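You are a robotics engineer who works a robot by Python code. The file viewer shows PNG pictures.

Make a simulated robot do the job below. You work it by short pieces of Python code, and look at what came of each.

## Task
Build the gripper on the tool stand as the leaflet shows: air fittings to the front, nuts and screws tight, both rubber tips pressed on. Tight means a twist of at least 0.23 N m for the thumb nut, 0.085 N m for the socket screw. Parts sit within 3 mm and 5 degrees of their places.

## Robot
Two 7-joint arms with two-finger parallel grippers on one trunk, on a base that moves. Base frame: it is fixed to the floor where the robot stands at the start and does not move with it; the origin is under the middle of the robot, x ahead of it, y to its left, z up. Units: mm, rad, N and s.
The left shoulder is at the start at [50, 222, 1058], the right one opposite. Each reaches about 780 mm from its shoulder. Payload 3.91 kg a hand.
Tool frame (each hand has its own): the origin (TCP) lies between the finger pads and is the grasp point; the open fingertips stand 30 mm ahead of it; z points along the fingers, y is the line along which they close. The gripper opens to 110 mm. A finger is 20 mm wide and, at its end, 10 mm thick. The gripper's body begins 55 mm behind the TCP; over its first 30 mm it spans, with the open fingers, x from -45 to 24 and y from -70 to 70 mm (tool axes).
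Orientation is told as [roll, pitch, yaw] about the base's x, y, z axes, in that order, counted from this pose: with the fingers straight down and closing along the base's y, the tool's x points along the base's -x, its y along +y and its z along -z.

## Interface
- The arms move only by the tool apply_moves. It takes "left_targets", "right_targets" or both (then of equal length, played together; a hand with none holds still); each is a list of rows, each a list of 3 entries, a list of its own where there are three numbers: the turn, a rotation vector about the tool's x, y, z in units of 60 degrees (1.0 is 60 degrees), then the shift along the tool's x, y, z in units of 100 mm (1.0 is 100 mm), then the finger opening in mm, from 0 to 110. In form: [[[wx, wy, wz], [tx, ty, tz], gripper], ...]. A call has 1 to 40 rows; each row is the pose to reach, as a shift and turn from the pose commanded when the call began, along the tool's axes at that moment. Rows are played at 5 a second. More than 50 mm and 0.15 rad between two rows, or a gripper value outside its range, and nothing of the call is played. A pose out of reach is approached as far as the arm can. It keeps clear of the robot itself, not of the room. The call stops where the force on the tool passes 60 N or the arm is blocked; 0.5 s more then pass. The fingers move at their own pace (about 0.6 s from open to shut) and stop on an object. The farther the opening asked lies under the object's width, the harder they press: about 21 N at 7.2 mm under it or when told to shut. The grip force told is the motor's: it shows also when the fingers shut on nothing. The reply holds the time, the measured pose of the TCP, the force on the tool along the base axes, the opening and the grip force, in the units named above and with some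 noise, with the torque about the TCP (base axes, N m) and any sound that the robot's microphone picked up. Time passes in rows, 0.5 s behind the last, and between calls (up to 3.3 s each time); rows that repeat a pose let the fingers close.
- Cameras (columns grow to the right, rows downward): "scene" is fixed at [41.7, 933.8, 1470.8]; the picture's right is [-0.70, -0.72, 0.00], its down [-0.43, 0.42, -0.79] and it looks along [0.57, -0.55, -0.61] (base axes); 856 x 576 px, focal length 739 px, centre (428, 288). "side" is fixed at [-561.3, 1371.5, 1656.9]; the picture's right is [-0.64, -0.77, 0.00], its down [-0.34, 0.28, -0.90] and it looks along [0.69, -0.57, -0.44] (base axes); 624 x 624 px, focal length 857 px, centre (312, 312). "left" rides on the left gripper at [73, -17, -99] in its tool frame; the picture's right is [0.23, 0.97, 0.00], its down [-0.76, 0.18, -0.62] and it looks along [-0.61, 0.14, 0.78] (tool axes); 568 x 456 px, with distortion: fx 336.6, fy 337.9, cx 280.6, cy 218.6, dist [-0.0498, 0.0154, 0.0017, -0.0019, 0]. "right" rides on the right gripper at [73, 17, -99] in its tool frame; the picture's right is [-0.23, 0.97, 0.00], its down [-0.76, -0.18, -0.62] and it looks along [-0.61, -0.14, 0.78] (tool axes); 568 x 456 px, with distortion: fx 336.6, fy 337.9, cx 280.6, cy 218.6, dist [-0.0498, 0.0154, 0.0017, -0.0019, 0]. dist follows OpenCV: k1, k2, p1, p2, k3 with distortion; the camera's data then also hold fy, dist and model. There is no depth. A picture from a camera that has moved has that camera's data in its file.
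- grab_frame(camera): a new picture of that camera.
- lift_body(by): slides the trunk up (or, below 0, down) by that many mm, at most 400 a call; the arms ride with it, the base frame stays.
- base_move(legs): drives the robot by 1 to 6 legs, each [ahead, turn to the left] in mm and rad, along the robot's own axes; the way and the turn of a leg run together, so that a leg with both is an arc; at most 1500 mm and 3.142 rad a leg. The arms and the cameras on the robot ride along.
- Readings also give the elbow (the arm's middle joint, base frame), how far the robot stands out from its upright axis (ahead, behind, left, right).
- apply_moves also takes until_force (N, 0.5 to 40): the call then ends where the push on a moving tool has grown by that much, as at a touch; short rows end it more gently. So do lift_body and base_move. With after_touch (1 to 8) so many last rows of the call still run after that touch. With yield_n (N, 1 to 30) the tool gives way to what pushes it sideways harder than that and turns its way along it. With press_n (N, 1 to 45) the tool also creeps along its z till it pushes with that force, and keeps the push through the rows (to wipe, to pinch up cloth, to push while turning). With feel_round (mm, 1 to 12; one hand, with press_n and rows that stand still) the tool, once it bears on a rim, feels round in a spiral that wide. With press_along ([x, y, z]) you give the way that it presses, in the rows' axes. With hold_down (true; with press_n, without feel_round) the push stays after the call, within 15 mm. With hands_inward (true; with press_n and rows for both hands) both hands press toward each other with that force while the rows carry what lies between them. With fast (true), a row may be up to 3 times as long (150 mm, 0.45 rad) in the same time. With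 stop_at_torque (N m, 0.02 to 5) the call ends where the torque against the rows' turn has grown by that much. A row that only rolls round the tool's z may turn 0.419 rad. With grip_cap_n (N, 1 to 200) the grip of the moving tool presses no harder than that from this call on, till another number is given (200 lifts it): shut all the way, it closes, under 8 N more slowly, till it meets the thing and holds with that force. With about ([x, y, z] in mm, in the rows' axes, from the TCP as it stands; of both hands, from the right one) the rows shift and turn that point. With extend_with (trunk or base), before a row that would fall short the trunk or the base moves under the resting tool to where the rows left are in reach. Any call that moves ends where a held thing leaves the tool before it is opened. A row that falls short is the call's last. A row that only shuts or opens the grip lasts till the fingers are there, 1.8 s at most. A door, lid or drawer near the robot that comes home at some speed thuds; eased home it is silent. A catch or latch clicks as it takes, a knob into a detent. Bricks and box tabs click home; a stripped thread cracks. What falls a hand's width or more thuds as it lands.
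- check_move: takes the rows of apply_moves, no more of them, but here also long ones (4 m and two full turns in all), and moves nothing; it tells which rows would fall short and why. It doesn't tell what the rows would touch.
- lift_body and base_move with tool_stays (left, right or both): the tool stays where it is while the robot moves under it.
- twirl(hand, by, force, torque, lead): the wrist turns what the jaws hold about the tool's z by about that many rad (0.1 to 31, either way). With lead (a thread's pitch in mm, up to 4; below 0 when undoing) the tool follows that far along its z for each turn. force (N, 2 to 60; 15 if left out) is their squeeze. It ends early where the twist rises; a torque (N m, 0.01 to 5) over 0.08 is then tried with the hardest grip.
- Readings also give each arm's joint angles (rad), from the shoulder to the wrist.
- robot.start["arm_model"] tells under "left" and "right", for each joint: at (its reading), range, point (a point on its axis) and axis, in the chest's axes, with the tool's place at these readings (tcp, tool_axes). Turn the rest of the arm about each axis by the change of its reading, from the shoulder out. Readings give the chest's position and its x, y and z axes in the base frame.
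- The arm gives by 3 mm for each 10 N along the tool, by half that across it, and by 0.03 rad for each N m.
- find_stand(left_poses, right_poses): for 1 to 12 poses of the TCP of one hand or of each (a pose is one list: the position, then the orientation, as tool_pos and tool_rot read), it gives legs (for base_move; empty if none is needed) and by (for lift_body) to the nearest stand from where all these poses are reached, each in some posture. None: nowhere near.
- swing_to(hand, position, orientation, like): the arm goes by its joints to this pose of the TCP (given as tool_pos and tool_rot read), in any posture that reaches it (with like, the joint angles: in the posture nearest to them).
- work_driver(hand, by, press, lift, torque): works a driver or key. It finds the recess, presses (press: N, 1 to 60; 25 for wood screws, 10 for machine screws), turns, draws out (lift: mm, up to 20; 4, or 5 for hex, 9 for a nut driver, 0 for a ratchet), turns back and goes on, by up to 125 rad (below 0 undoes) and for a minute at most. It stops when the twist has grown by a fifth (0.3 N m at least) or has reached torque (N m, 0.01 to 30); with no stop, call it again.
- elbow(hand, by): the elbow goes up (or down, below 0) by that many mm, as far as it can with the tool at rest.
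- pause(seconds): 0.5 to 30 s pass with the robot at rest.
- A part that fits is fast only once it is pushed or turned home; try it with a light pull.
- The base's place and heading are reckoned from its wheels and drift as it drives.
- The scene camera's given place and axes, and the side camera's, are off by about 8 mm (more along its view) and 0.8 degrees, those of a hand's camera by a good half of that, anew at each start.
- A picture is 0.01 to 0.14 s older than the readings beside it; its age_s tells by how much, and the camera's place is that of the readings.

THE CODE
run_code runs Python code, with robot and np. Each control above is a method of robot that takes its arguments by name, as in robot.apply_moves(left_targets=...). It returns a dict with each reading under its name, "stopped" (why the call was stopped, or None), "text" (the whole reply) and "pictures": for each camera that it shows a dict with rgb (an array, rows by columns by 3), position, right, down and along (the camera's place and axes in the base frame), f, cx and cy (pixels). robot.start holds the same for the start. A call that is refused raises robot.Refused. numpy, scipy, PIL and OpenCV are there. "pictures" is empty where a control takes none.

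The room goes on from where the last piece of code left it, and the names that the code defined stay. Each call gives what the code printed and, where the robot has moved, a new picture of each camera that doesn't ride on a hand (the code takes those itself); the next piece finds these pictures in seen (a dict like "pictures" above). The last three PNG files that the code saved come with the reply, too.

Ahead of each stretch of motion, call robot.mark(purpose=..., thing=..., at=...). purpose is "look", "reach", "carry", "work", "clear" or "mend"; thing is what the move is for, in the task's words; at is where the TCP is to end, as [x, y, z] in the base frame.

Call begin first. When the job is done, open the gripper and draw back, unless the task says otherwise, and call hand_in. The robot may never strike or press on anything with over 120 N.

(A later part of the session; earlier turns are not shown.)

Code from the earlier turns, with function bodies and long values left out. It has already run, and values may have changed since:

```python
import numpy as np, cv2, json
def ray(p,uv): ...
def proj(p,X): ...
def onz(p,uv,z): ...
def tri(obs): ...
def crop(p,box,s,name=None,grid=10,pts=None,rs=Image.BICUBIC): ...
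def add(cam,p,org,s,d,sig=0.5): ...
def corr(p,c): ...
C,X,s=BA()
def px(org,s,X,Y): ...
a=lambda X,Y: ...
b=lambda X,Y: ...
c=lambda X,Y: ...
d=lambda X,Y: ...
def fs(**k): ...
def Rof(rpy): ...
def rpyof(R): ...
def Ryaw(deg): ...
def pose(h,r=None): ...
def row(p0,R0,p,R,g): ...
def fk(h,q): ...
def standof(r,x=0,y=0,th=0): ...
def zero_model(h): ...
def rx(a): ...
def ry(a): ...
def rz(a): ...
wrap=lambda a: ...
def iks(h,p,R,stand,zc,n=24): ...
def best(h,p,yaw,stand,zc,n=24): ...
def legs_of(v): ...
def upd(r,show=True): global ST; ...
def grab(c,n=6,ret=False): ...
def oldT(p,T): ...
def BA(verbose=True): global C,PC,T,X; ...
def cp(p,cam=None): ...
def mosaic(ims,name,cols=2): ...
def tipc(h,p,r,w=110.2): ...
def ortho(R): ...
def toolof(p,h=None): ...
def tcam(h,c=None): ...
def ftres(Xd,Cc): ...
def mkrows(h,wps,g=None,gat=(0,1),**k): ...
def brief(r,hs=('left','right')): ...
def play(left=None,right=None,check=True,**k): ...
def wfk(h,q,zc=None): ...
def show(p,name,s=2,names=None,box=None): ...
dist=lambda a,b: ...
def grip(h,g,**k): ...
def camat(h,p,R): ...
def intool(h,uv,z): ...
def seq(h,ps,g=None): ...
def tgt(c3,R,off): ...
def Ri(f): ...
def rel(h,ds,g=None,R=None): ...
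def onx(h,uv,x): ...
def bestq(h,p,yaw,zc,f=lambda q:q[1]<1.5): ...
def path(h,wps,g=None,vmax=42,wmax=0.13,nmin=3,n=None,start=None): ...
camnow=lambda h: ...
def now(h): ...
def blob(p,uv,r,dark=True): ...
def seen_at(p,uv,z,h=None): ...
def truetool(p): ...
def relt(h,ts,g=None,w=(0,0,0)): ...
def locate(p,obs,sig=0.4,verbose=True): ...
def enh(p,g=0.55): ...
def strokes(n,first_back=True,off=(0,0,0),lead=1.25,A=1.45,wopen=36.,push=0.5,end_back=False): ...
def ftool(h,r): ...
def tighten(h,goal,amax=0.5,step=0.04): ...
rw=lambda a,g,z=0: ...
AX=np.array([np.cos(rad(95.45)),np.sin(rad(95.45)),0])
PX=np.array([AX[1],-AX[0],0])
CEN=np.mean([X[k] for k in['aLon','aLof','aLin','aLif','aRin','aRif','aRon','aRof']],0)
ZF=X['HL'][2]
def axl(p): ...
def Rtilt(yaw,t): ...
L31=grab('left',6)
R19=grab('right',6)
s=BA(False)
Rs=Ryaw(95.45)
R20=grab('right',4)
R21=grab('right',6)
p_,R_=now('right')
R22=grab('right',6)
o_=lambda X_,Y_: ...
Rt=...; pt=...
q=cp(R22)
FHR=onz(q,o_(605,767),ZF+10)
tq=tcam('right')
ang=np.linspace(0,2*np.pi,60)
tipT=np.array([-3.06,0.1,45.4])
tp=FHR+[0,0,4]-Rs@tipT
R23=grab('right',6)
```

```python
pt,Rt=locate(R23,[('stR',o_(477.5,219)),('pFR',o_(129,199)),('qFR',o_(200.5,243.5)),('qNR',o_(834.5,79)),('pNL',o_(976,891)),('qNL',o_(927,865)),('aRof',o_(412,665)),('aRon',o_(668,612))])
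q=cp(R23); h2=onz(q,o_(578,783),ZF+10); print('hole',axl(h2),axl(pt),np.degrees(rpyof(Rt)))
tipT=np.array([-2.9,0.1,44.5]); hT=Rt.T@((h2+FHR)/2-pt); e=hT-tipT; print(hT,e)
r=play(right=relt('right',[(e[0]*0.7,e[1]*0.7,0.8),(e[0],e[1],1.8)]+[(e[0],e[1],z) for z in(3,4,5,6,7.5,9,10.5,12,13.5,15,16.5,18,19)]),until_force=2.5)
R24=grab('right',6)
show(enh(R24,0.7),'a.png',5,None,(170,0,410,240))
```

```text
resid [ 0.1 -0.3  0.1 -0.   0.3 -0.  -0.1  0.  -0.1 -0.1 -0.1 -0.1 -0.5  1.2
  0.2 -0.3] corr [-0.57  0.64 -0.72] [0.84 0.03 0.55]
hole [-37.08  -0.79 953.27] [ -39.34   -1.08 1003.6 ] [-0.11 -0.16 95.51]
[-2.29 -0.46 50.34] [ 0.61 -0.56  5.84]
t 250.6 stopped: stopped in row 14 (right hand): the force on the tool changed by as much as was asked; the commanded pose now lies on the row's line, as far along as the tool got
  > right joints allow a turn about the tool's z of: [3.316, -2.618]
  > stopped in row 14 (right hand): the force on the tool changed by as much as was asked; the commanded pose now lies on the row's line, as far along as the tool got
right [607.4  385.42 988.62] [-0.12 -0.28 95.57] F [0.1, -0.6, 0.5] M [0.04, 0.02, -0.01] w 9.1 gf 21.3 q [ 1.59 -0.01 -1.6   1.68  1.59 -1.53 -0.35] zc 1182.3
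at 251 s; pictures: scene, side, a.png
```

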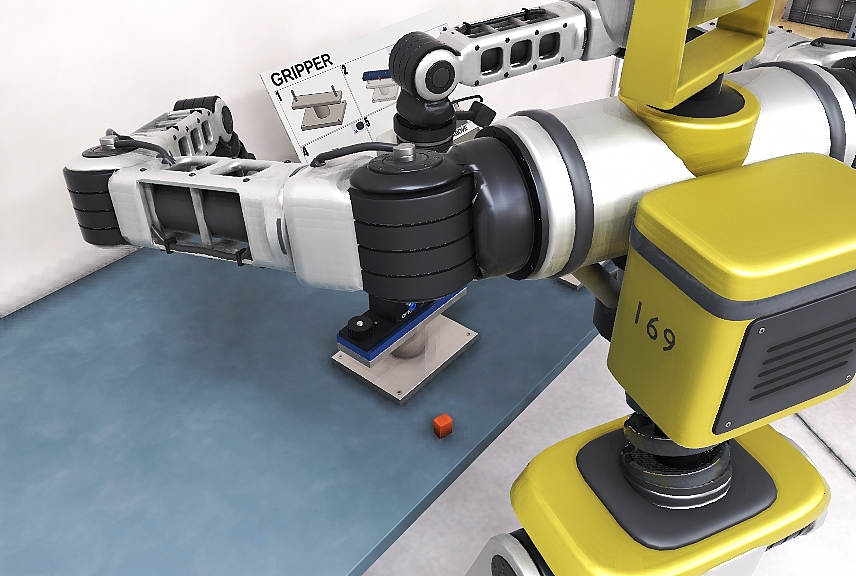

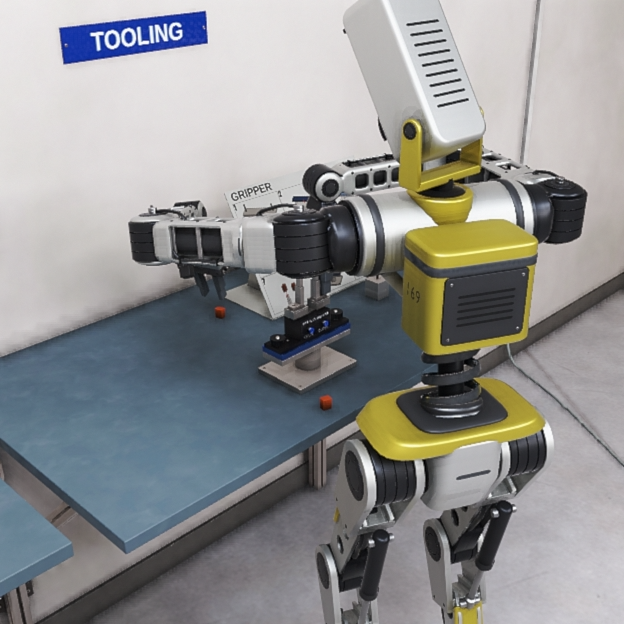

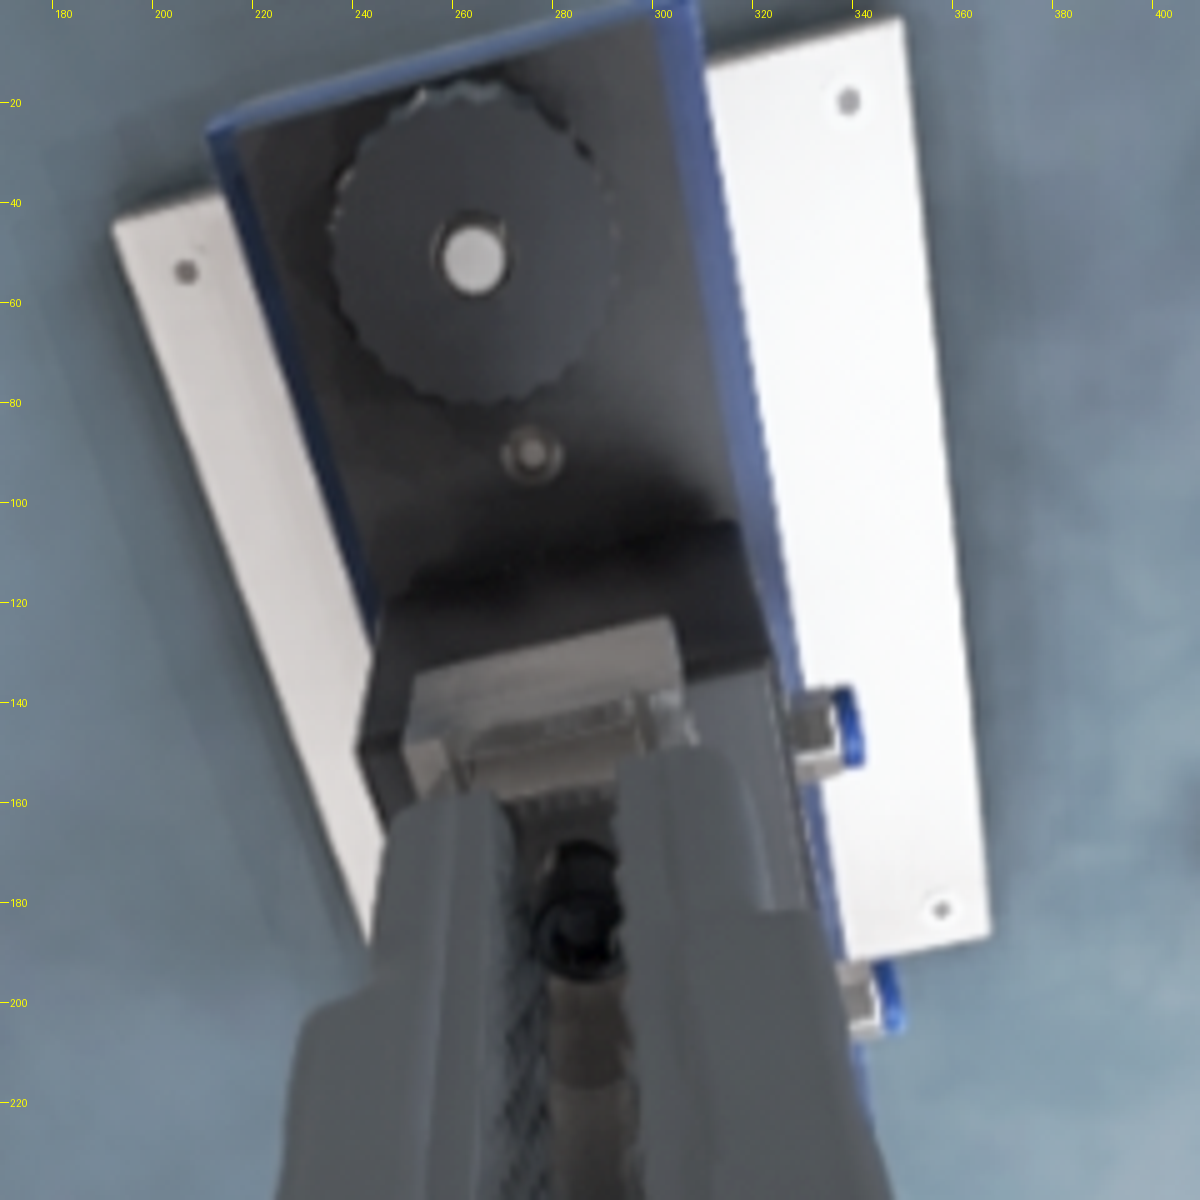

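```python
robot.mark(purpose='clear',thing='first socket screw',at=[609,375,1015])
play(right=[rw(0,20)]+rel('right',[(0,-0.5,5),(0.3,-4,16),(0.8,-9,24),(1,-11,27)],g=20,R=Rs))
R25=grab('right',6)
tp=X['sc2']-Rs@[3.3,0,0]; tp[2]=X['sc2'][2]+23
robot.mark(purpose='reach',thing='second socket screw',at=[float(v) for v in tp])
play(right=mkrows('right',[([595,300,1005],Rs),(tp+[2,12,70],Rs),(tp+[0,0,36],Rs)]))
R26=grab('right',6)
mosaic([show(enh(R25,0.7),None,5,['aRof','aRon','stR'],(220,20,360,220)),show(enh(R26,0.7),None,5,['sc2','wFL','wNL'],(220,20,360,220))],'fing.png',2)
```

```text
t 252.3 stopped: None
  > right joints allow a turn about the tool's z of: [3.316, -2.618]
right [ 608.21  374.53 1014.35] [ 0.22  0.01 95.57] F [-0.8, 0.6, -0.5] M [-0.01, 0.0, -0.01] w 20.0 gf 0.0 q [ 1.63  0.02 -1.55  1.68  1.64 -1.58 -0.38] zc 1182.4
t 255.0 stopped: None
  > right joints allow a turn about the tool's z of: [4.014, -2.094]
right [545.03  86.81 877.74] [-0.07 -0.21 95.21] F [0.6, -0.1, 0.9] M [-0.04, 0.04, -0.01] w 20.0 gf 0.1 q [ 1.4   0.94 -1.74  1.99  1.35 -1.33 -0.94] zc 1178.3
at 255 s; pictures: scene, side, fing.png
```

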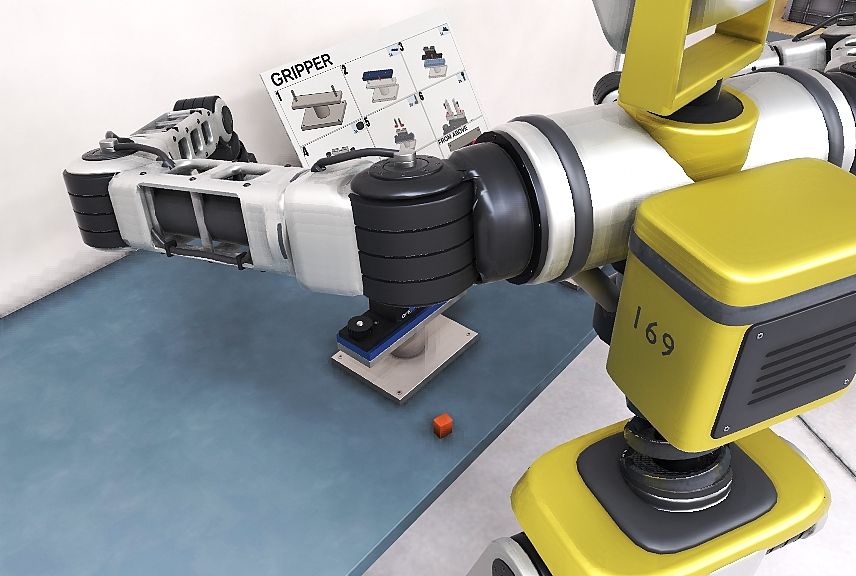

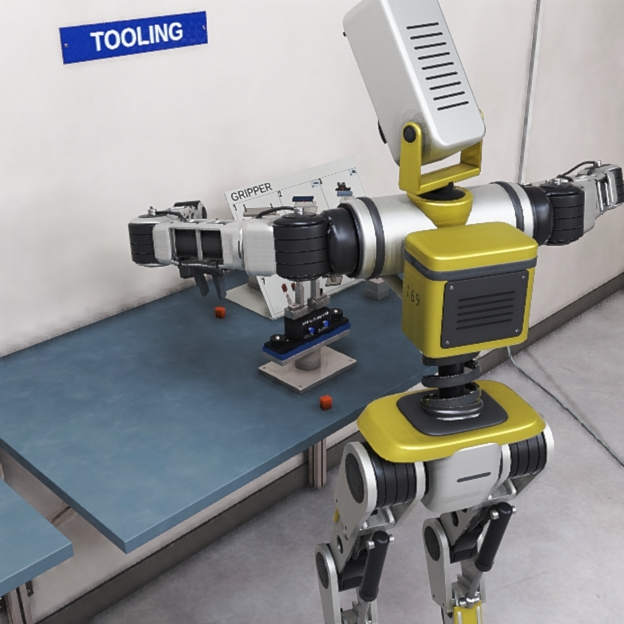

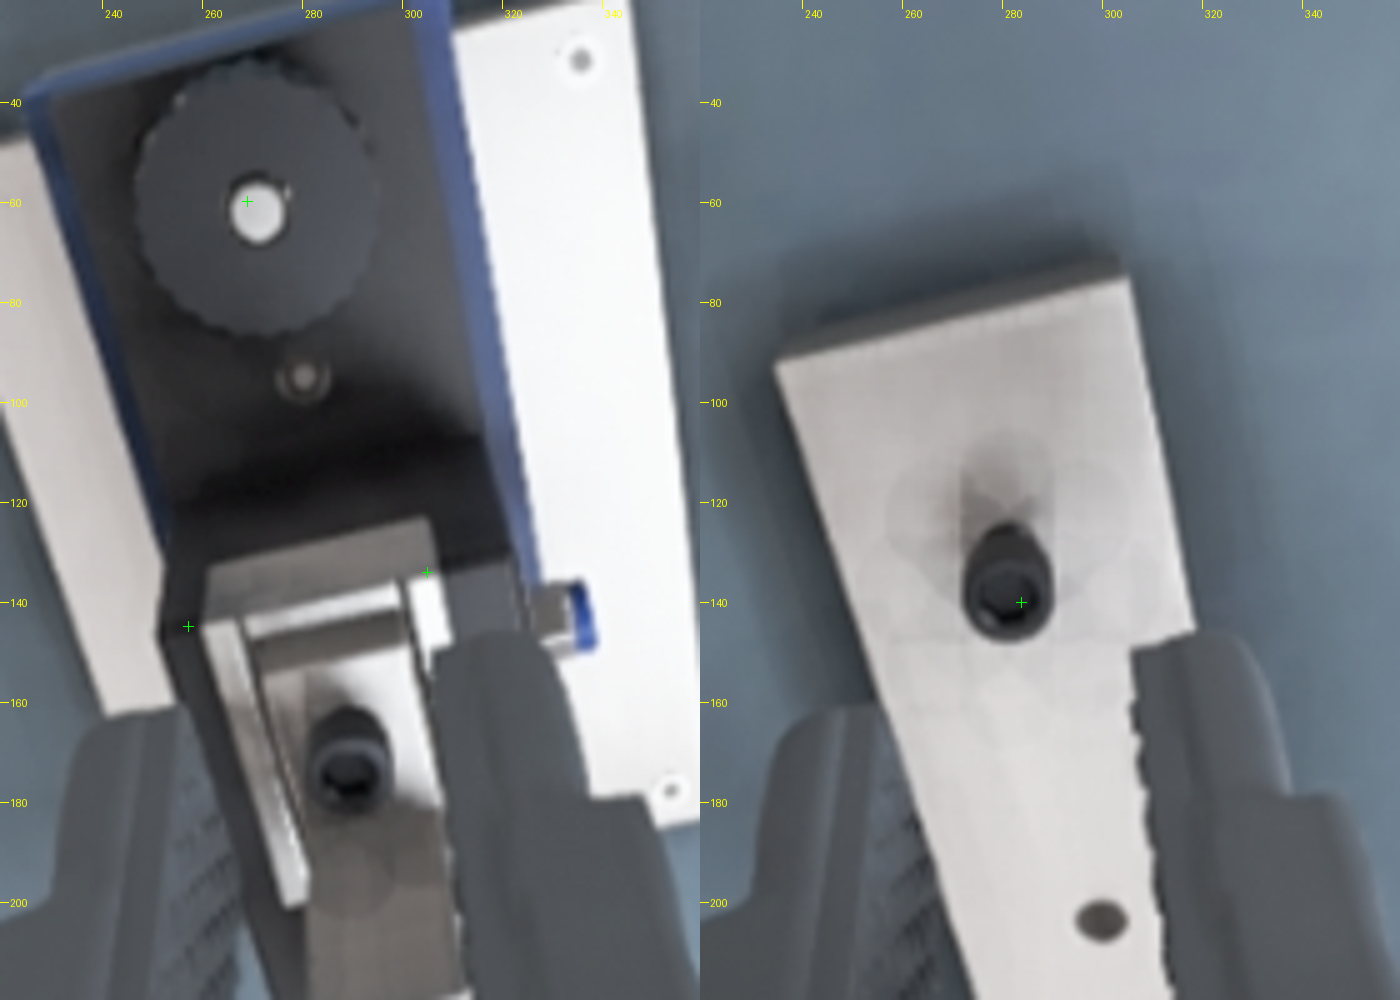

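```python
o_=lambda X_,Y_:px((220,20),5,X_,Y_)
locate(R25,[('stR',o_(257,212)),('aRof',o_(201,626)),('aRon',o_(438,574)),('qNR',o_(581,61)),('qNL',o_(670,790))])
print('head',[axl(onz(cp(R25),o_(351,775),z)) for z in(963,964,965)])
pt,Rt=locate(R26,[('sc2',o_(309,598)),('wFR',o_(74,364)),('wNR',o_(429,276))]); print(pt)
play(right=mkrows('right',[(tp+[0,0,14],Rs),(tp,Rs)],vmax=20,start=(pt,Rt)))
grip('right',0)
R27=grab('right',6)
robot.mark(purpose='carry',thing='second socket screw',at=[601.3,465,988])
p_,R_=now('right'); tp2=CEN+AX*44+[0,0,1025]
play(right=mkrows('right',[(p_+[0,0,14],Rs),(p_+[1,3,40],Rs),([580,290,1045],Rs),([603,420,1075],Rs),(tp2+[0,1,38],Rs),(tp2,Rs)],vmax=38))
R28=grab('right',6)
mosaic([show(enh(R27,0.6),None,8,None,(245,140,335,230)),show(R28,None,4,['aLin','aLif','aRin','aRif','aLon','aLof','stL','pFL','qFL','pNL','qNL','t1'],(190,0,440,240))],'fing.png',2)
```

```text
resid [ 0.3 -0.5 -0.   0.5 -0.3  0.2  0.  -0.3 -0.1 -0. ] corr [-1.13  0.75 -2.41] [ 2.1  -0.42  0.11]
head [array([-37.28,  -0.2 , 963.  ]), array([-37.87,  -0.29, 964.  ]), array([-38.45,  -0.39, 965.  ])]
resid [ 0.6  0.3 -0.3 -0.6 -0.2  0.2] corr [ 0.92  0.51 -0.81] [-0.05  0.19  0.27]
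[544.82  86.34 877.94]
t 256.2 stopped: None
  > right joints allow a turn about the tool's z of: [4.014, -2.094]
right [545.51  88.12 841.83] [-0.08 -0.24 95.23] F [-0.2, 0.3, 0.8] M [0.01, 0.03, 0.0] w 20.0 gf 0.1 q [ 1.32  0.91 -1.77  1.94  1.28 -1.26 -0.94] zc 1178.3
t 256.8 stopped: None
  > left_mean force: [-0.1, 0.05, 0.14]
  > right_mean force: [0.03, 0.15, 0.34]
  > right joints allow a turn about the tool's z of: [4.014, -2.094]
right [545.68  87.96 841.68] [-0.11 -0.24 95.23] F [0.8, -0.2, -0.2] M [-0.03, -0.01, -0.01] w 9.3 gf 21.2 q [ 1.32  0.91 -1.77  1.93  1.28 -1.26 -0.94] zc 1178.3
t 260.5 stopped: None
  > right joints allow a turn about the tool's z of: [3.316, -2.618]
right [ 600.27  469.25 1023.59] [ 0.24  0.09 95.68] F [0.8, 0.1, 0.1] M [0.02, 0.02, 0.0] w 9.3 gf 20.7 q [ 1.7  -0.28 -1.56  1.46  1.7  -1.56 -0.3 ] zc 1179.2
at 261 s; pictures: scene, side, fing.png
```

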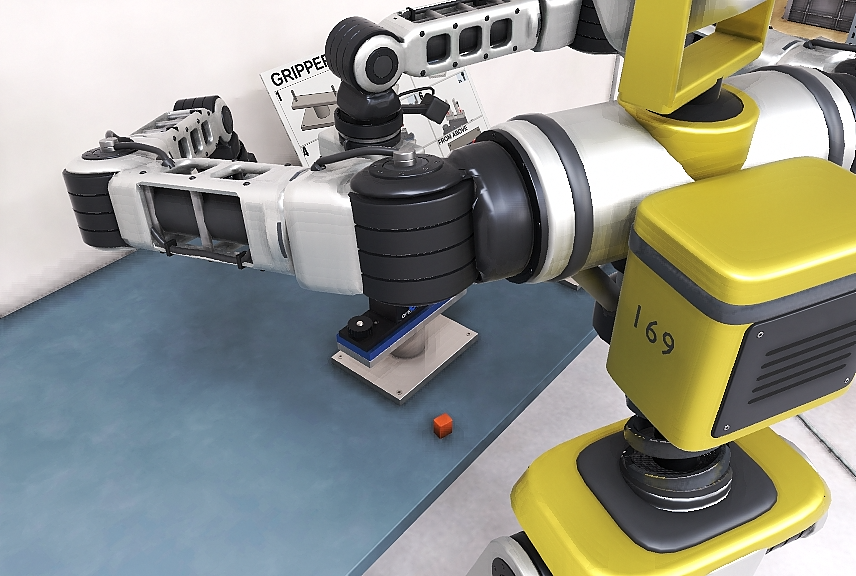

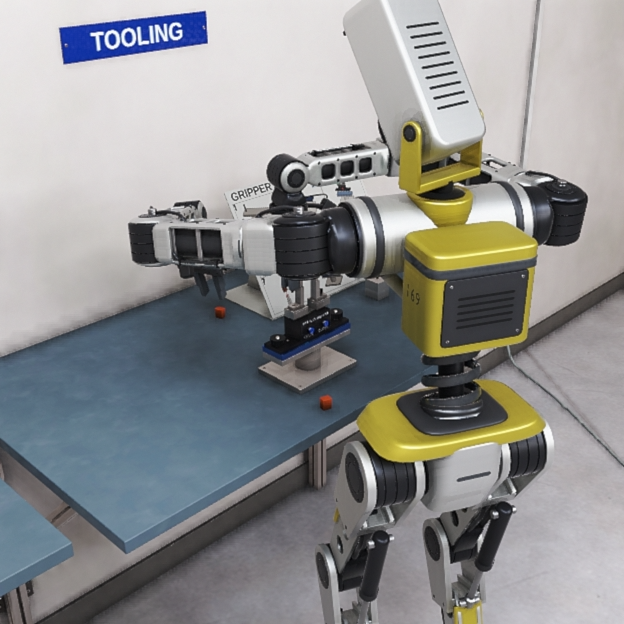

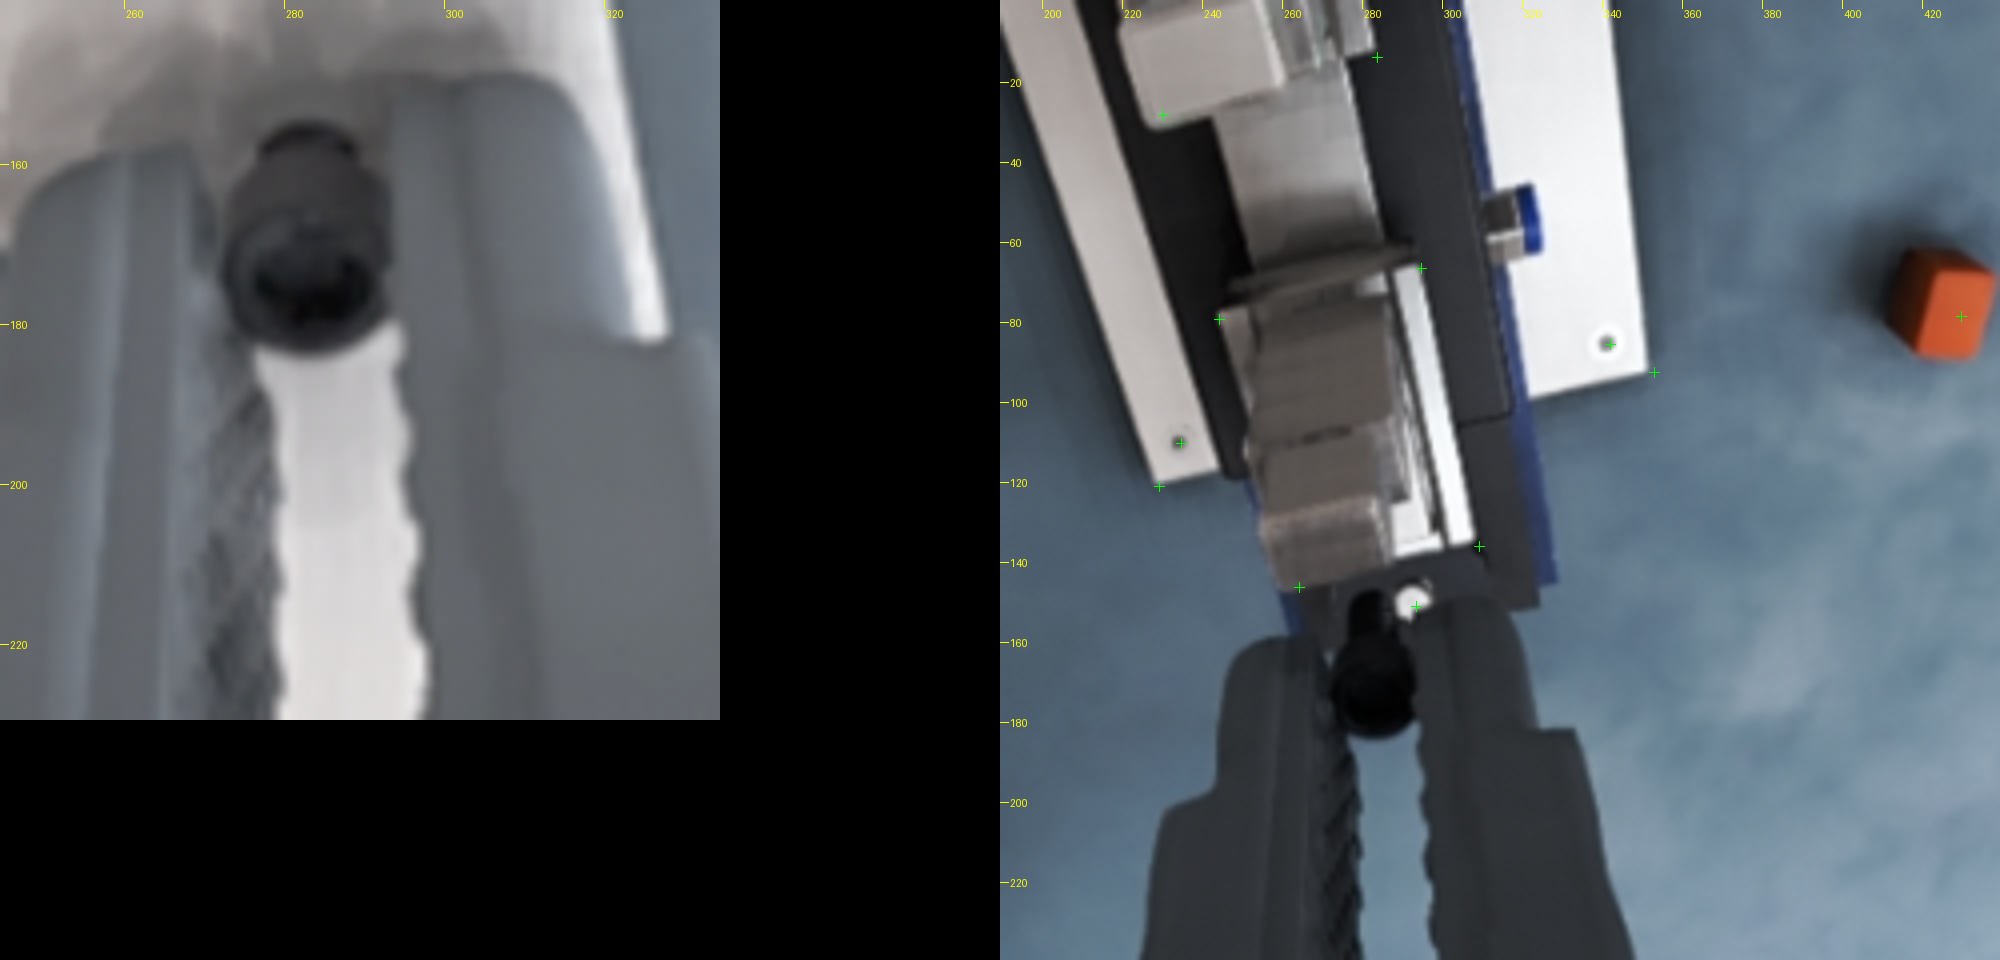

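```python
o_=lambda X_,Y_:px((190,0),4,X_,Y_)
pt,Rt=locate(R28,[('aRin',o_(375,50)),('aLin',o_(418,263)),('aLif',o_(218,314)),('aLon',o_(474,542)),('stL',o_(412,602)),('pFL',o_(156,484)),('qFL',o_(178,443)),('pNL',o_(648,371)),('qNL',o_(606,344))])
print(axl(pt),np.degrees(rpyof(Rt)))
hd=intool('right',(283.4,174.8),22.7); print(hd)
for L_ in(42,43,44,45): uvs=proj(tq,np.c_[hd[0]+2.7*np.cos(ang),hd[1]+2.7*np.sin(ang),np.full(60,L_)]); print(L_,uvs[:,1].min().round(1),uvs[:,0].mean().round(1),o_(372,590))
q=cp(R28); print('left top',[axl(onz(q,o_(*v),ZF+63.8)) for v in[(257,517),(372,494),(392,564),(280,591)]],'right top',[axl(onz(q,o_(*v),ZF+63.8)) for v in[(115,33),(286,93),(148,131)]])
FHL=CEN+AX*36.55+PX*0.05+[0,0,ZF+10]
tipT=np.array([hd[0],hd[1],44.0]); tp=FHL+[0,0,4]-Rs@tipT
play(right=mkrows('right',[(tp+[0,1,9],Rs),(tp,Rs)],vmax=12,start=(pt,Rt)))
R29=grab('right',6)
show(R29,'a.png',5,['aLin','aLif','aRin','aRif','aLon','aLof','stL','pFL','qFL','pNL','qNL'],(190,0,400,200))
```

```text
resid [-0.2  0.4 -0.   0.  -0.5 -0.1  0.3 -0.2  0.2  0.2 -0.1  0.1  0.  -0.5
  0.5 -0.1  0.  -0.2] corr [-0.11  1.14 -0.11] [ 1.81  3.36 -0.29]
[  44.41    0.12 1023.55] [ 0.35  0.2  95.8 ]
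[ 3.74 -0.09 22.7 ]
42 148.2 282.8 (282.5, 147.0)
43 147.2 282.8 (282.5, 147.0)
44 146.2 282.8 (282.5, 147.0)
45 145.3 282.7 (282.5, 147.0)
left top [array([  15.66,    5.67, 1007.07]), array([  15.94,   -5.03, 1007.07]), array([  23.  ,   -5.33, 1007.07]), array([  23.25,    5.55, 1007.07])] right top [array([ -23.71,    5.61, 1007.07]), array([ -16.9 ,   -5.79, 1007.07]), array([ -16.81,    5.31, 1007.07])]
t 261.7 stopped: None
  > right joints allow a turn about the tool's z of: [3.316, -2.618]
right [ 599.57  465.43 1002.47] [-0.13 -0.13 95.22] F [-0.1, -0.1, -0.1] M [0.02, -0.02, -0.01] w 9.3 gf 20.9 q [ 1.66 -0.26 -1.6   1.49  1.66 -1.52 -0.28] zc 1179.2
at 262 s; pictures: scene, side, a.png
```

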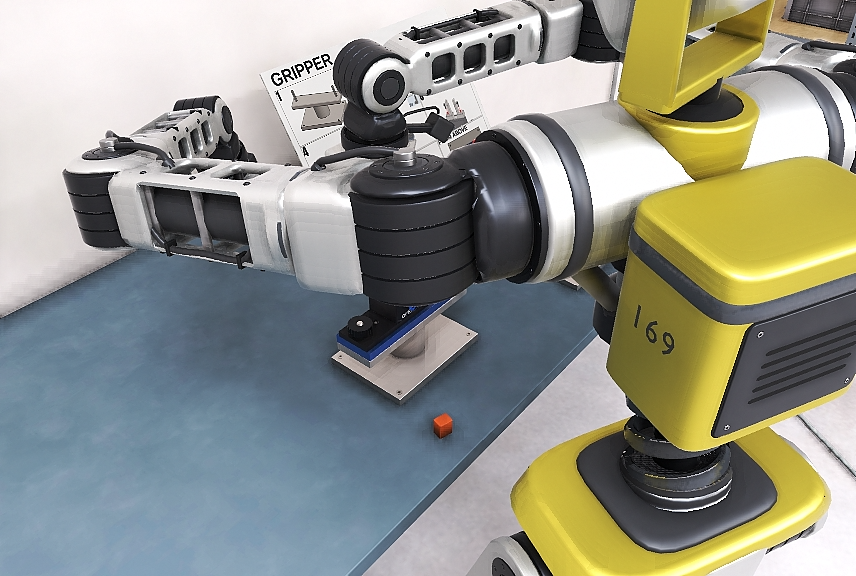

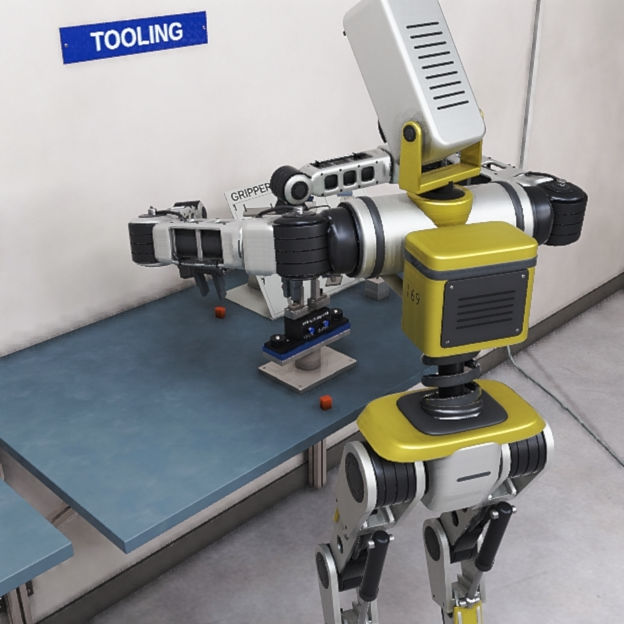

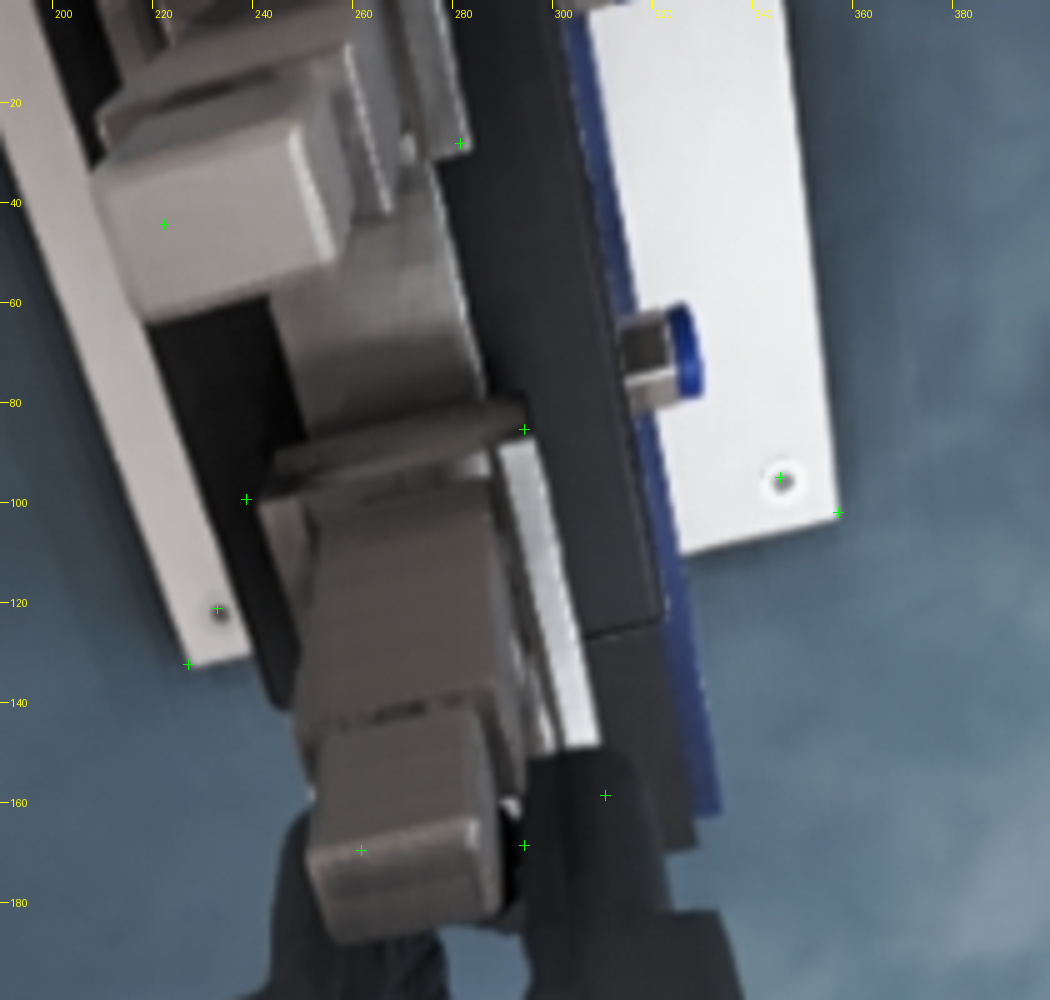

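```python
o_=lambda X_,Y_:px((190,0),5,X_,Y_)
pts=[('aRin',o_(471,150)),('aLin',o_(533,437)),('aLif',o_(258,508)),('pFL',o_(191,668)),('qFL',o_(219.5,613)),('pNL',o_(840,517)),('qNL',o_(783,482))]
pt,Rt=locate(R29,pts)
print(pt,axl(pt),FHL,tipT)
e=Rt.T@(FHL-pt)-tipT
print(e)
print(now('right'))
```

```text
resid [ 0.   0.4  0.1 -0.1 -0.5 -0.3  0.1  0.1  0.1 -0.1  0.3 -0.   0.1 -0. ] corr [-1.15 -0.47 -0.14] [0.87 1.91 0.71]
[ 600.45  464.79 1001.18] [  40.2    -0.75 1001.18] [601.6  461.24 953.27] [ 3.74 -0.09 44.  ]
[ 0.02 -0.71  3.91]
(array([ 599.57,  465.43, 1002.47]), array([[ 0.09, -1.  ,  0.  ],
       [-1.  , -0.09,  0.  ],
       [-0.  , -0.  , -1.  ]]))
at 262 s; pictures: none, as the robot has not moved
```

```python
robot.mark(purpose='carry',thing='socket screw',at=[600.3,465.2,987.5])
e0,e1=e[0],e[1]
r=play(right=relt('right',[(e0*.7,e1*.7,.8),(e0,e1,1.8)]+[(e0,e1,z) for z in range(3,20)]),until_force=2.5)
R30=grab('right','R30')
show(R30,'R30.png',1.5) if False else None
import inspect
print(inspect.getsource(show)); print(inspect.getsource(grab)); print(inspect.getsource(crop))
```

```text
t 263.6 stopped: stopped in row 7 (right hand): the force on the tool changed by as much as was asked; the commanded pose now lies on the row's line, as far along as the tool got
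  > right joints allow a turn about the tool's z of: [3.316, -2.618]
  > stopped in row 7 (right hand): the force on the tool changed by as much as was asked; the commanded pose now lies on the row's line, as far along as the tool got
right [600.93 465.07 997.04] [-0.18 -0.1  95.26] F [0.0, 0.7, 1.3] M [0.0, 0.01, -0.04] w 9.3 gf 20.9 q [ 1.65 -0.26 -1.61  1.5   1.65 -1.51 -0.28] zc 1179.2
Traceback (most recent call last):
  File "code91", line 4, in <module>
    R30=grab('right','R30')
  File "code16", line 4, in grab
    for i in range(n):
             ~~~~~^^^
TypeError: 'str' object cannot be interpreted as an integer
at 264 s; pictures: scene, side
```

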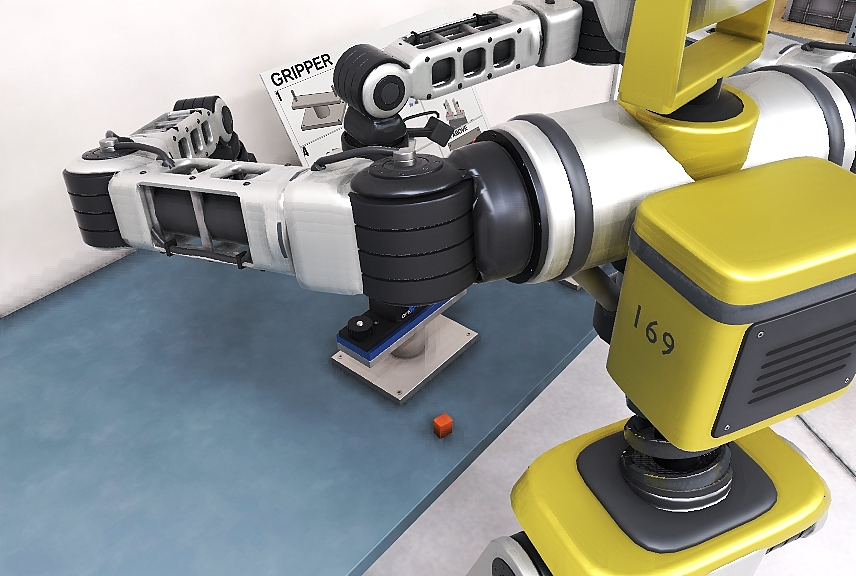

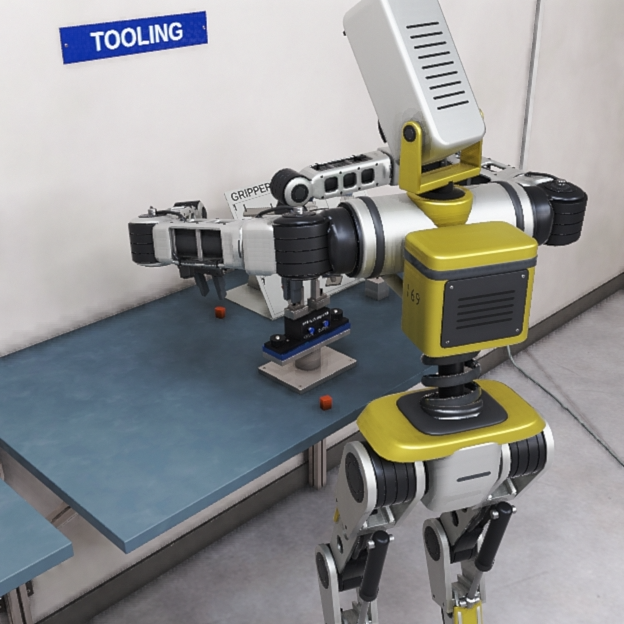

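```python
R30=grab('right',4)
```

```text
at 264 s; pictures: none, as the robot has not moved
```

```python
crop(R30,(190,0,400,200),5,'a.png',20)
crop(R29,(190,0,400,200),5,'b.png',20)
```

```text
at 264 s; pictures: a.png, b.png
```

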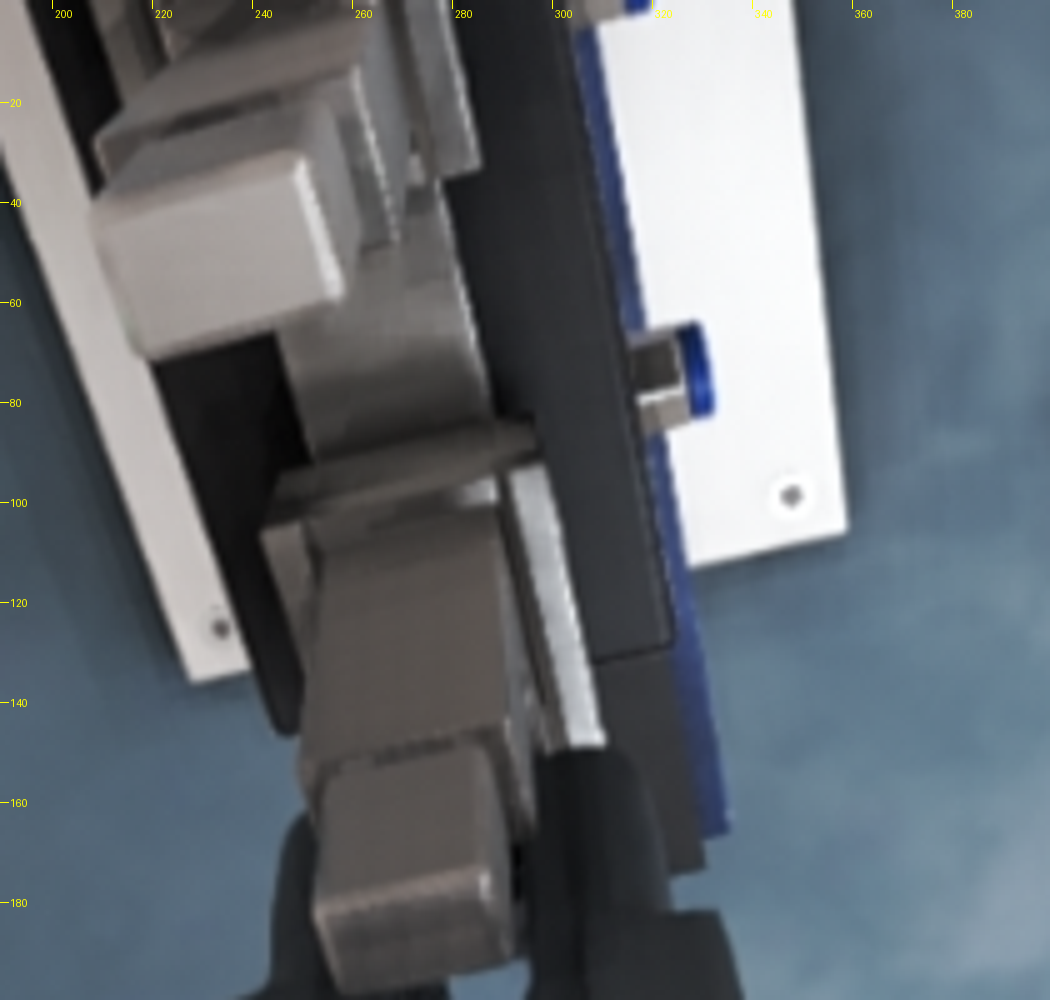

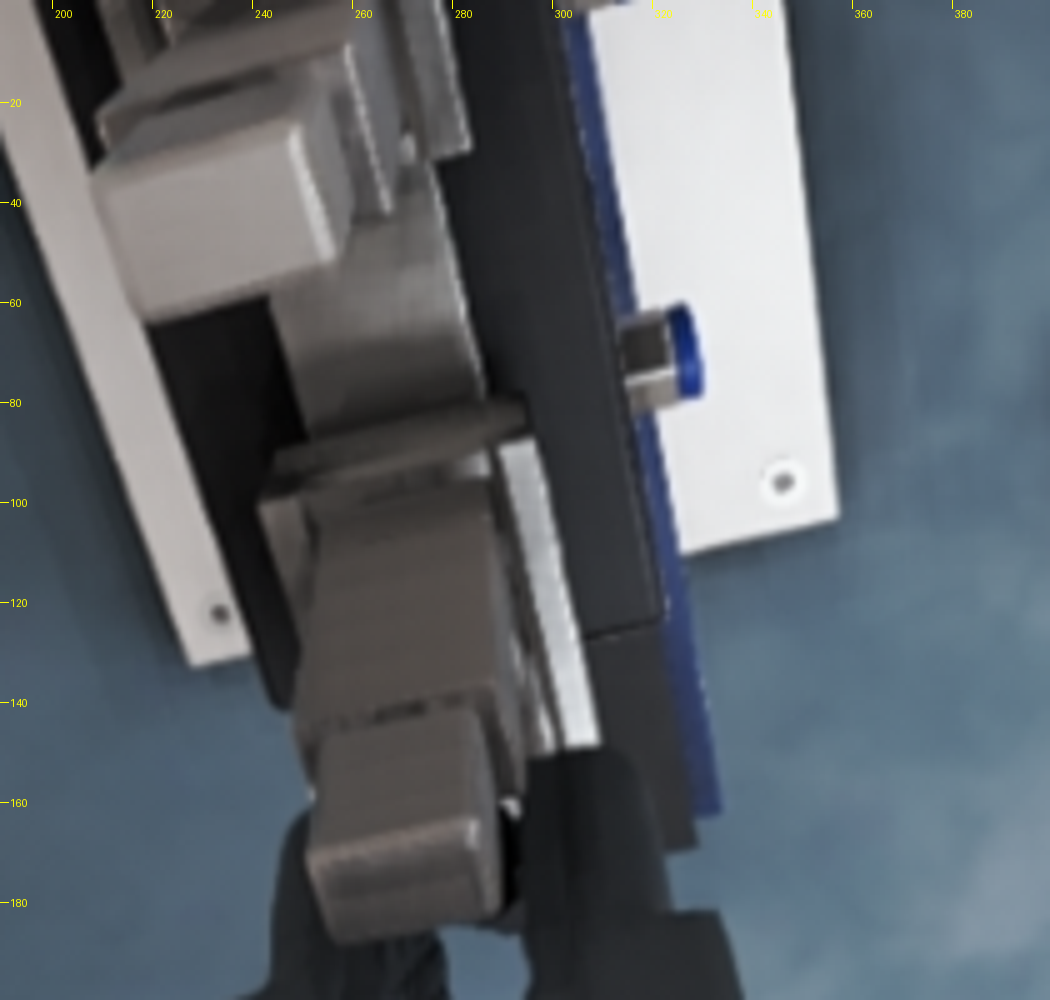

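```python
p_,rs=grab('right',20,True)
print([k for k in rs[0].keys()])
F=np.array([r_['right']['force'] if 'right' in r_ and isinstance(r_['right'],dict) else r_.get('right_force') for r_ in rs],float) if False else None
print(rs[0]['text'][:1500])
```

```text
['stopped', 'text', 'taken', 'pictures']
taken
at 264 s; pictures: none, as the robot has not moved
```

```python
pts=[('aRin',o_(481,168)),('aLin',o_(544,463)),('aLif',o_(261,534)),('pFL',o_(190,685)),('qFL',o_(220,628)),('pNL',o_(848,532)),('qNL',o_(791,495))]
pt,Rt=locate(R30,pts)
print(pt,axl(pt+Rt@tipT),Rt.T@(FHL-pt)-tipT)
r=upd(robot.pause(seconds=0.6),False); brief(r,['right']); print(r['text'][:900])
```

```text
resid [ 0.   0.6  0.  -0.3 -0.6 -0.2  0.2 -0.2  0.  -0.   0.4 -0.1  0.1  0.2] corr [-0.35 -0.97 -0.01] [0.94 4.73 1.54]
[601.11 464.23 995.72] [ 35.91  -0.1  951.71] [-0.65 -0.15 -1.55]
t 264.2 stopped: None
  > left_mean force: [-0.3, 0.38, -0.08]
  > right_mean force: [-0.42, 0.23, 0.41]
right [601.16 464.83 997.06] [-0.18 -0.08 95.19] F [0.0, -0.5, 0.2] M [-0.01, 0.01, 0.01] w 9.3 gf 21.1 q [ 1.65 -0.26 -1.61  1.49  1.65 -1.51 -0.28] zc 1179.2
clock: 264.2
left_tool_pos: [897.9, 454.4, 891.4]
left_tool_rot: [-0.004, -0.344, -1.15]
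left_wrist_force: [0.2, -0.9, -0.5]
left_mean force: [-0.3, 0.38, -0.08]
left_wrist_torque: [0.01, 0.0, 0.01]
left_gripper_width: 34.1
left_finger_force: 0.0
left_joint angles: [1.358, 0.749, -1.581, 1.196, 1.611, -1.047, -0.372]
left_elbow: [668.5, 704.3, 1132.1]
right_tool_pos: [600.6, 464.9, 997.7]
right_tool_rot: [-0.002, -0.002, 1.662]
right_wrist_force: [0.0, -0.5, 0.2]
right_mean force: [-0.42, 0.23, 0.41]
right_wrist_torque: [-0.01, 0.01, 0.01]
right_gripper_width: 9.3
right_finger_force: 21.1
right_joint angles: [1.649, -0.258, -1.609, 1.494, 1.651, -1.515, -0.281]
right_elbow: [525.3, 187.4, 1204.1]
trunk travel left (down, up): [-421.0, 61.0]
robot x, y, heading: [263.3, 419.4, -0.369]
stands out: [625.0, 293.0, 469.0, 293.0]
chest position: [262.2, 423.0, 1179.2]
chest axes: [[0.9333, -0.
at 264 s; pictures: scene, side
```

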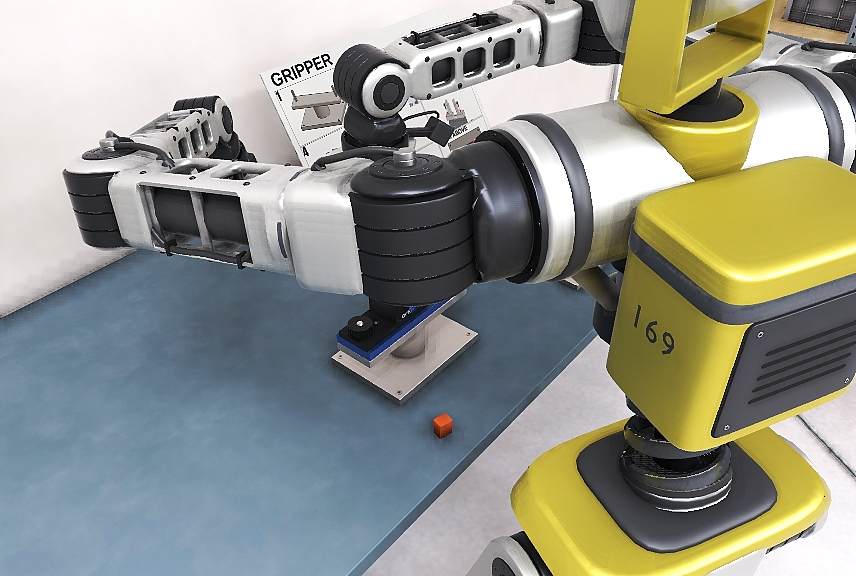

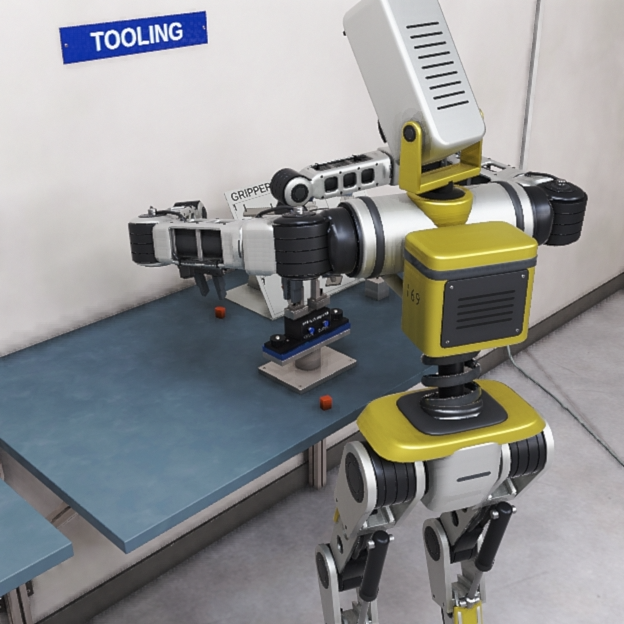

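```python
r=play(right=relt('right',[(-0.4,-0.1,0.3)]+[(-0.5,-0.1,z) for z in np.arange(1,14)]),until_force=4)
```

```text
t 267.2 stopped: None
  > right joints allow a turn about the tool's z of: [3.316, -2.618]
right [599.53 466.04 984.6 ] [-0.08 -0.17 95.28] F [-1.0, 1.1, 0.2] M [-0.02, 0.05, -0.02] w 9.3 gf 20.5 q [ 1.63 -0.27 -1.63  1.49  1.63 -1.5  -0.28] zc 1179.2
at 267 s; pictures: scene, side
```

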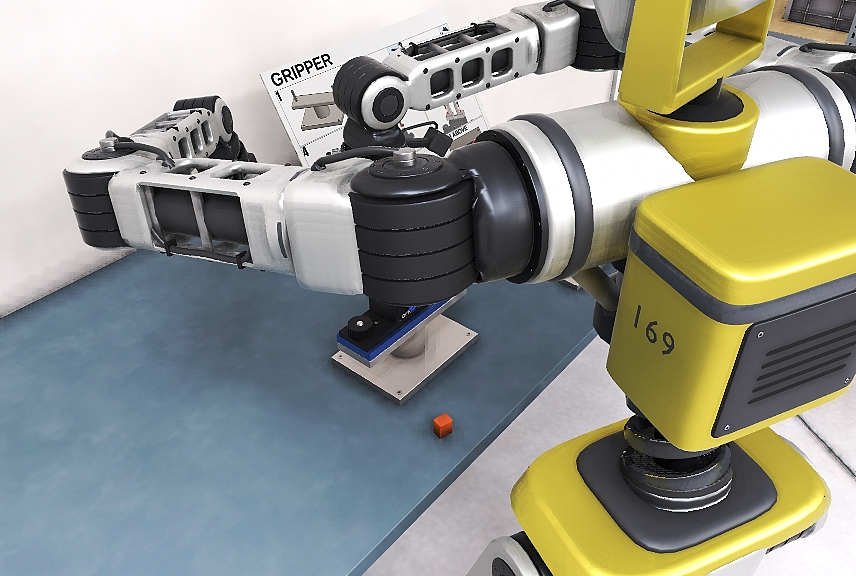

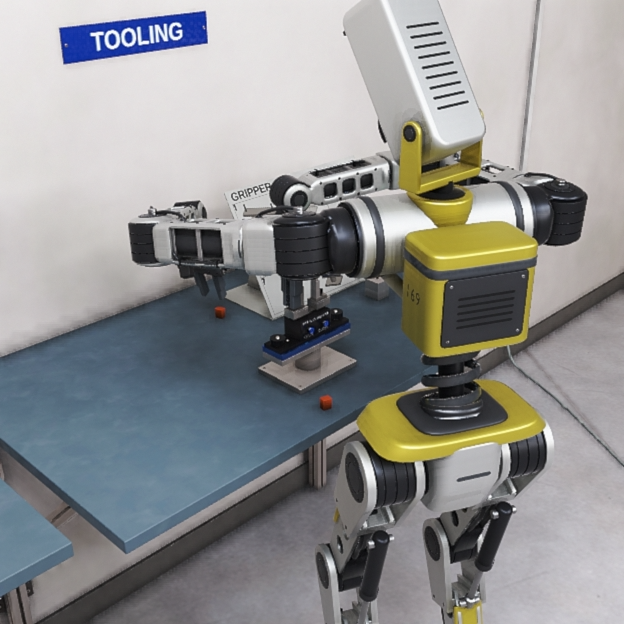

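```python
R31=grab('right',6); S31=grab('side',12)
crop(R31,(190,20,400,260),4,'a.png',20)
im=crop(S31,(270,265,350,345),12,'b.png',10)
```

```text
at 267 s; pictures: a.png, b.png
```

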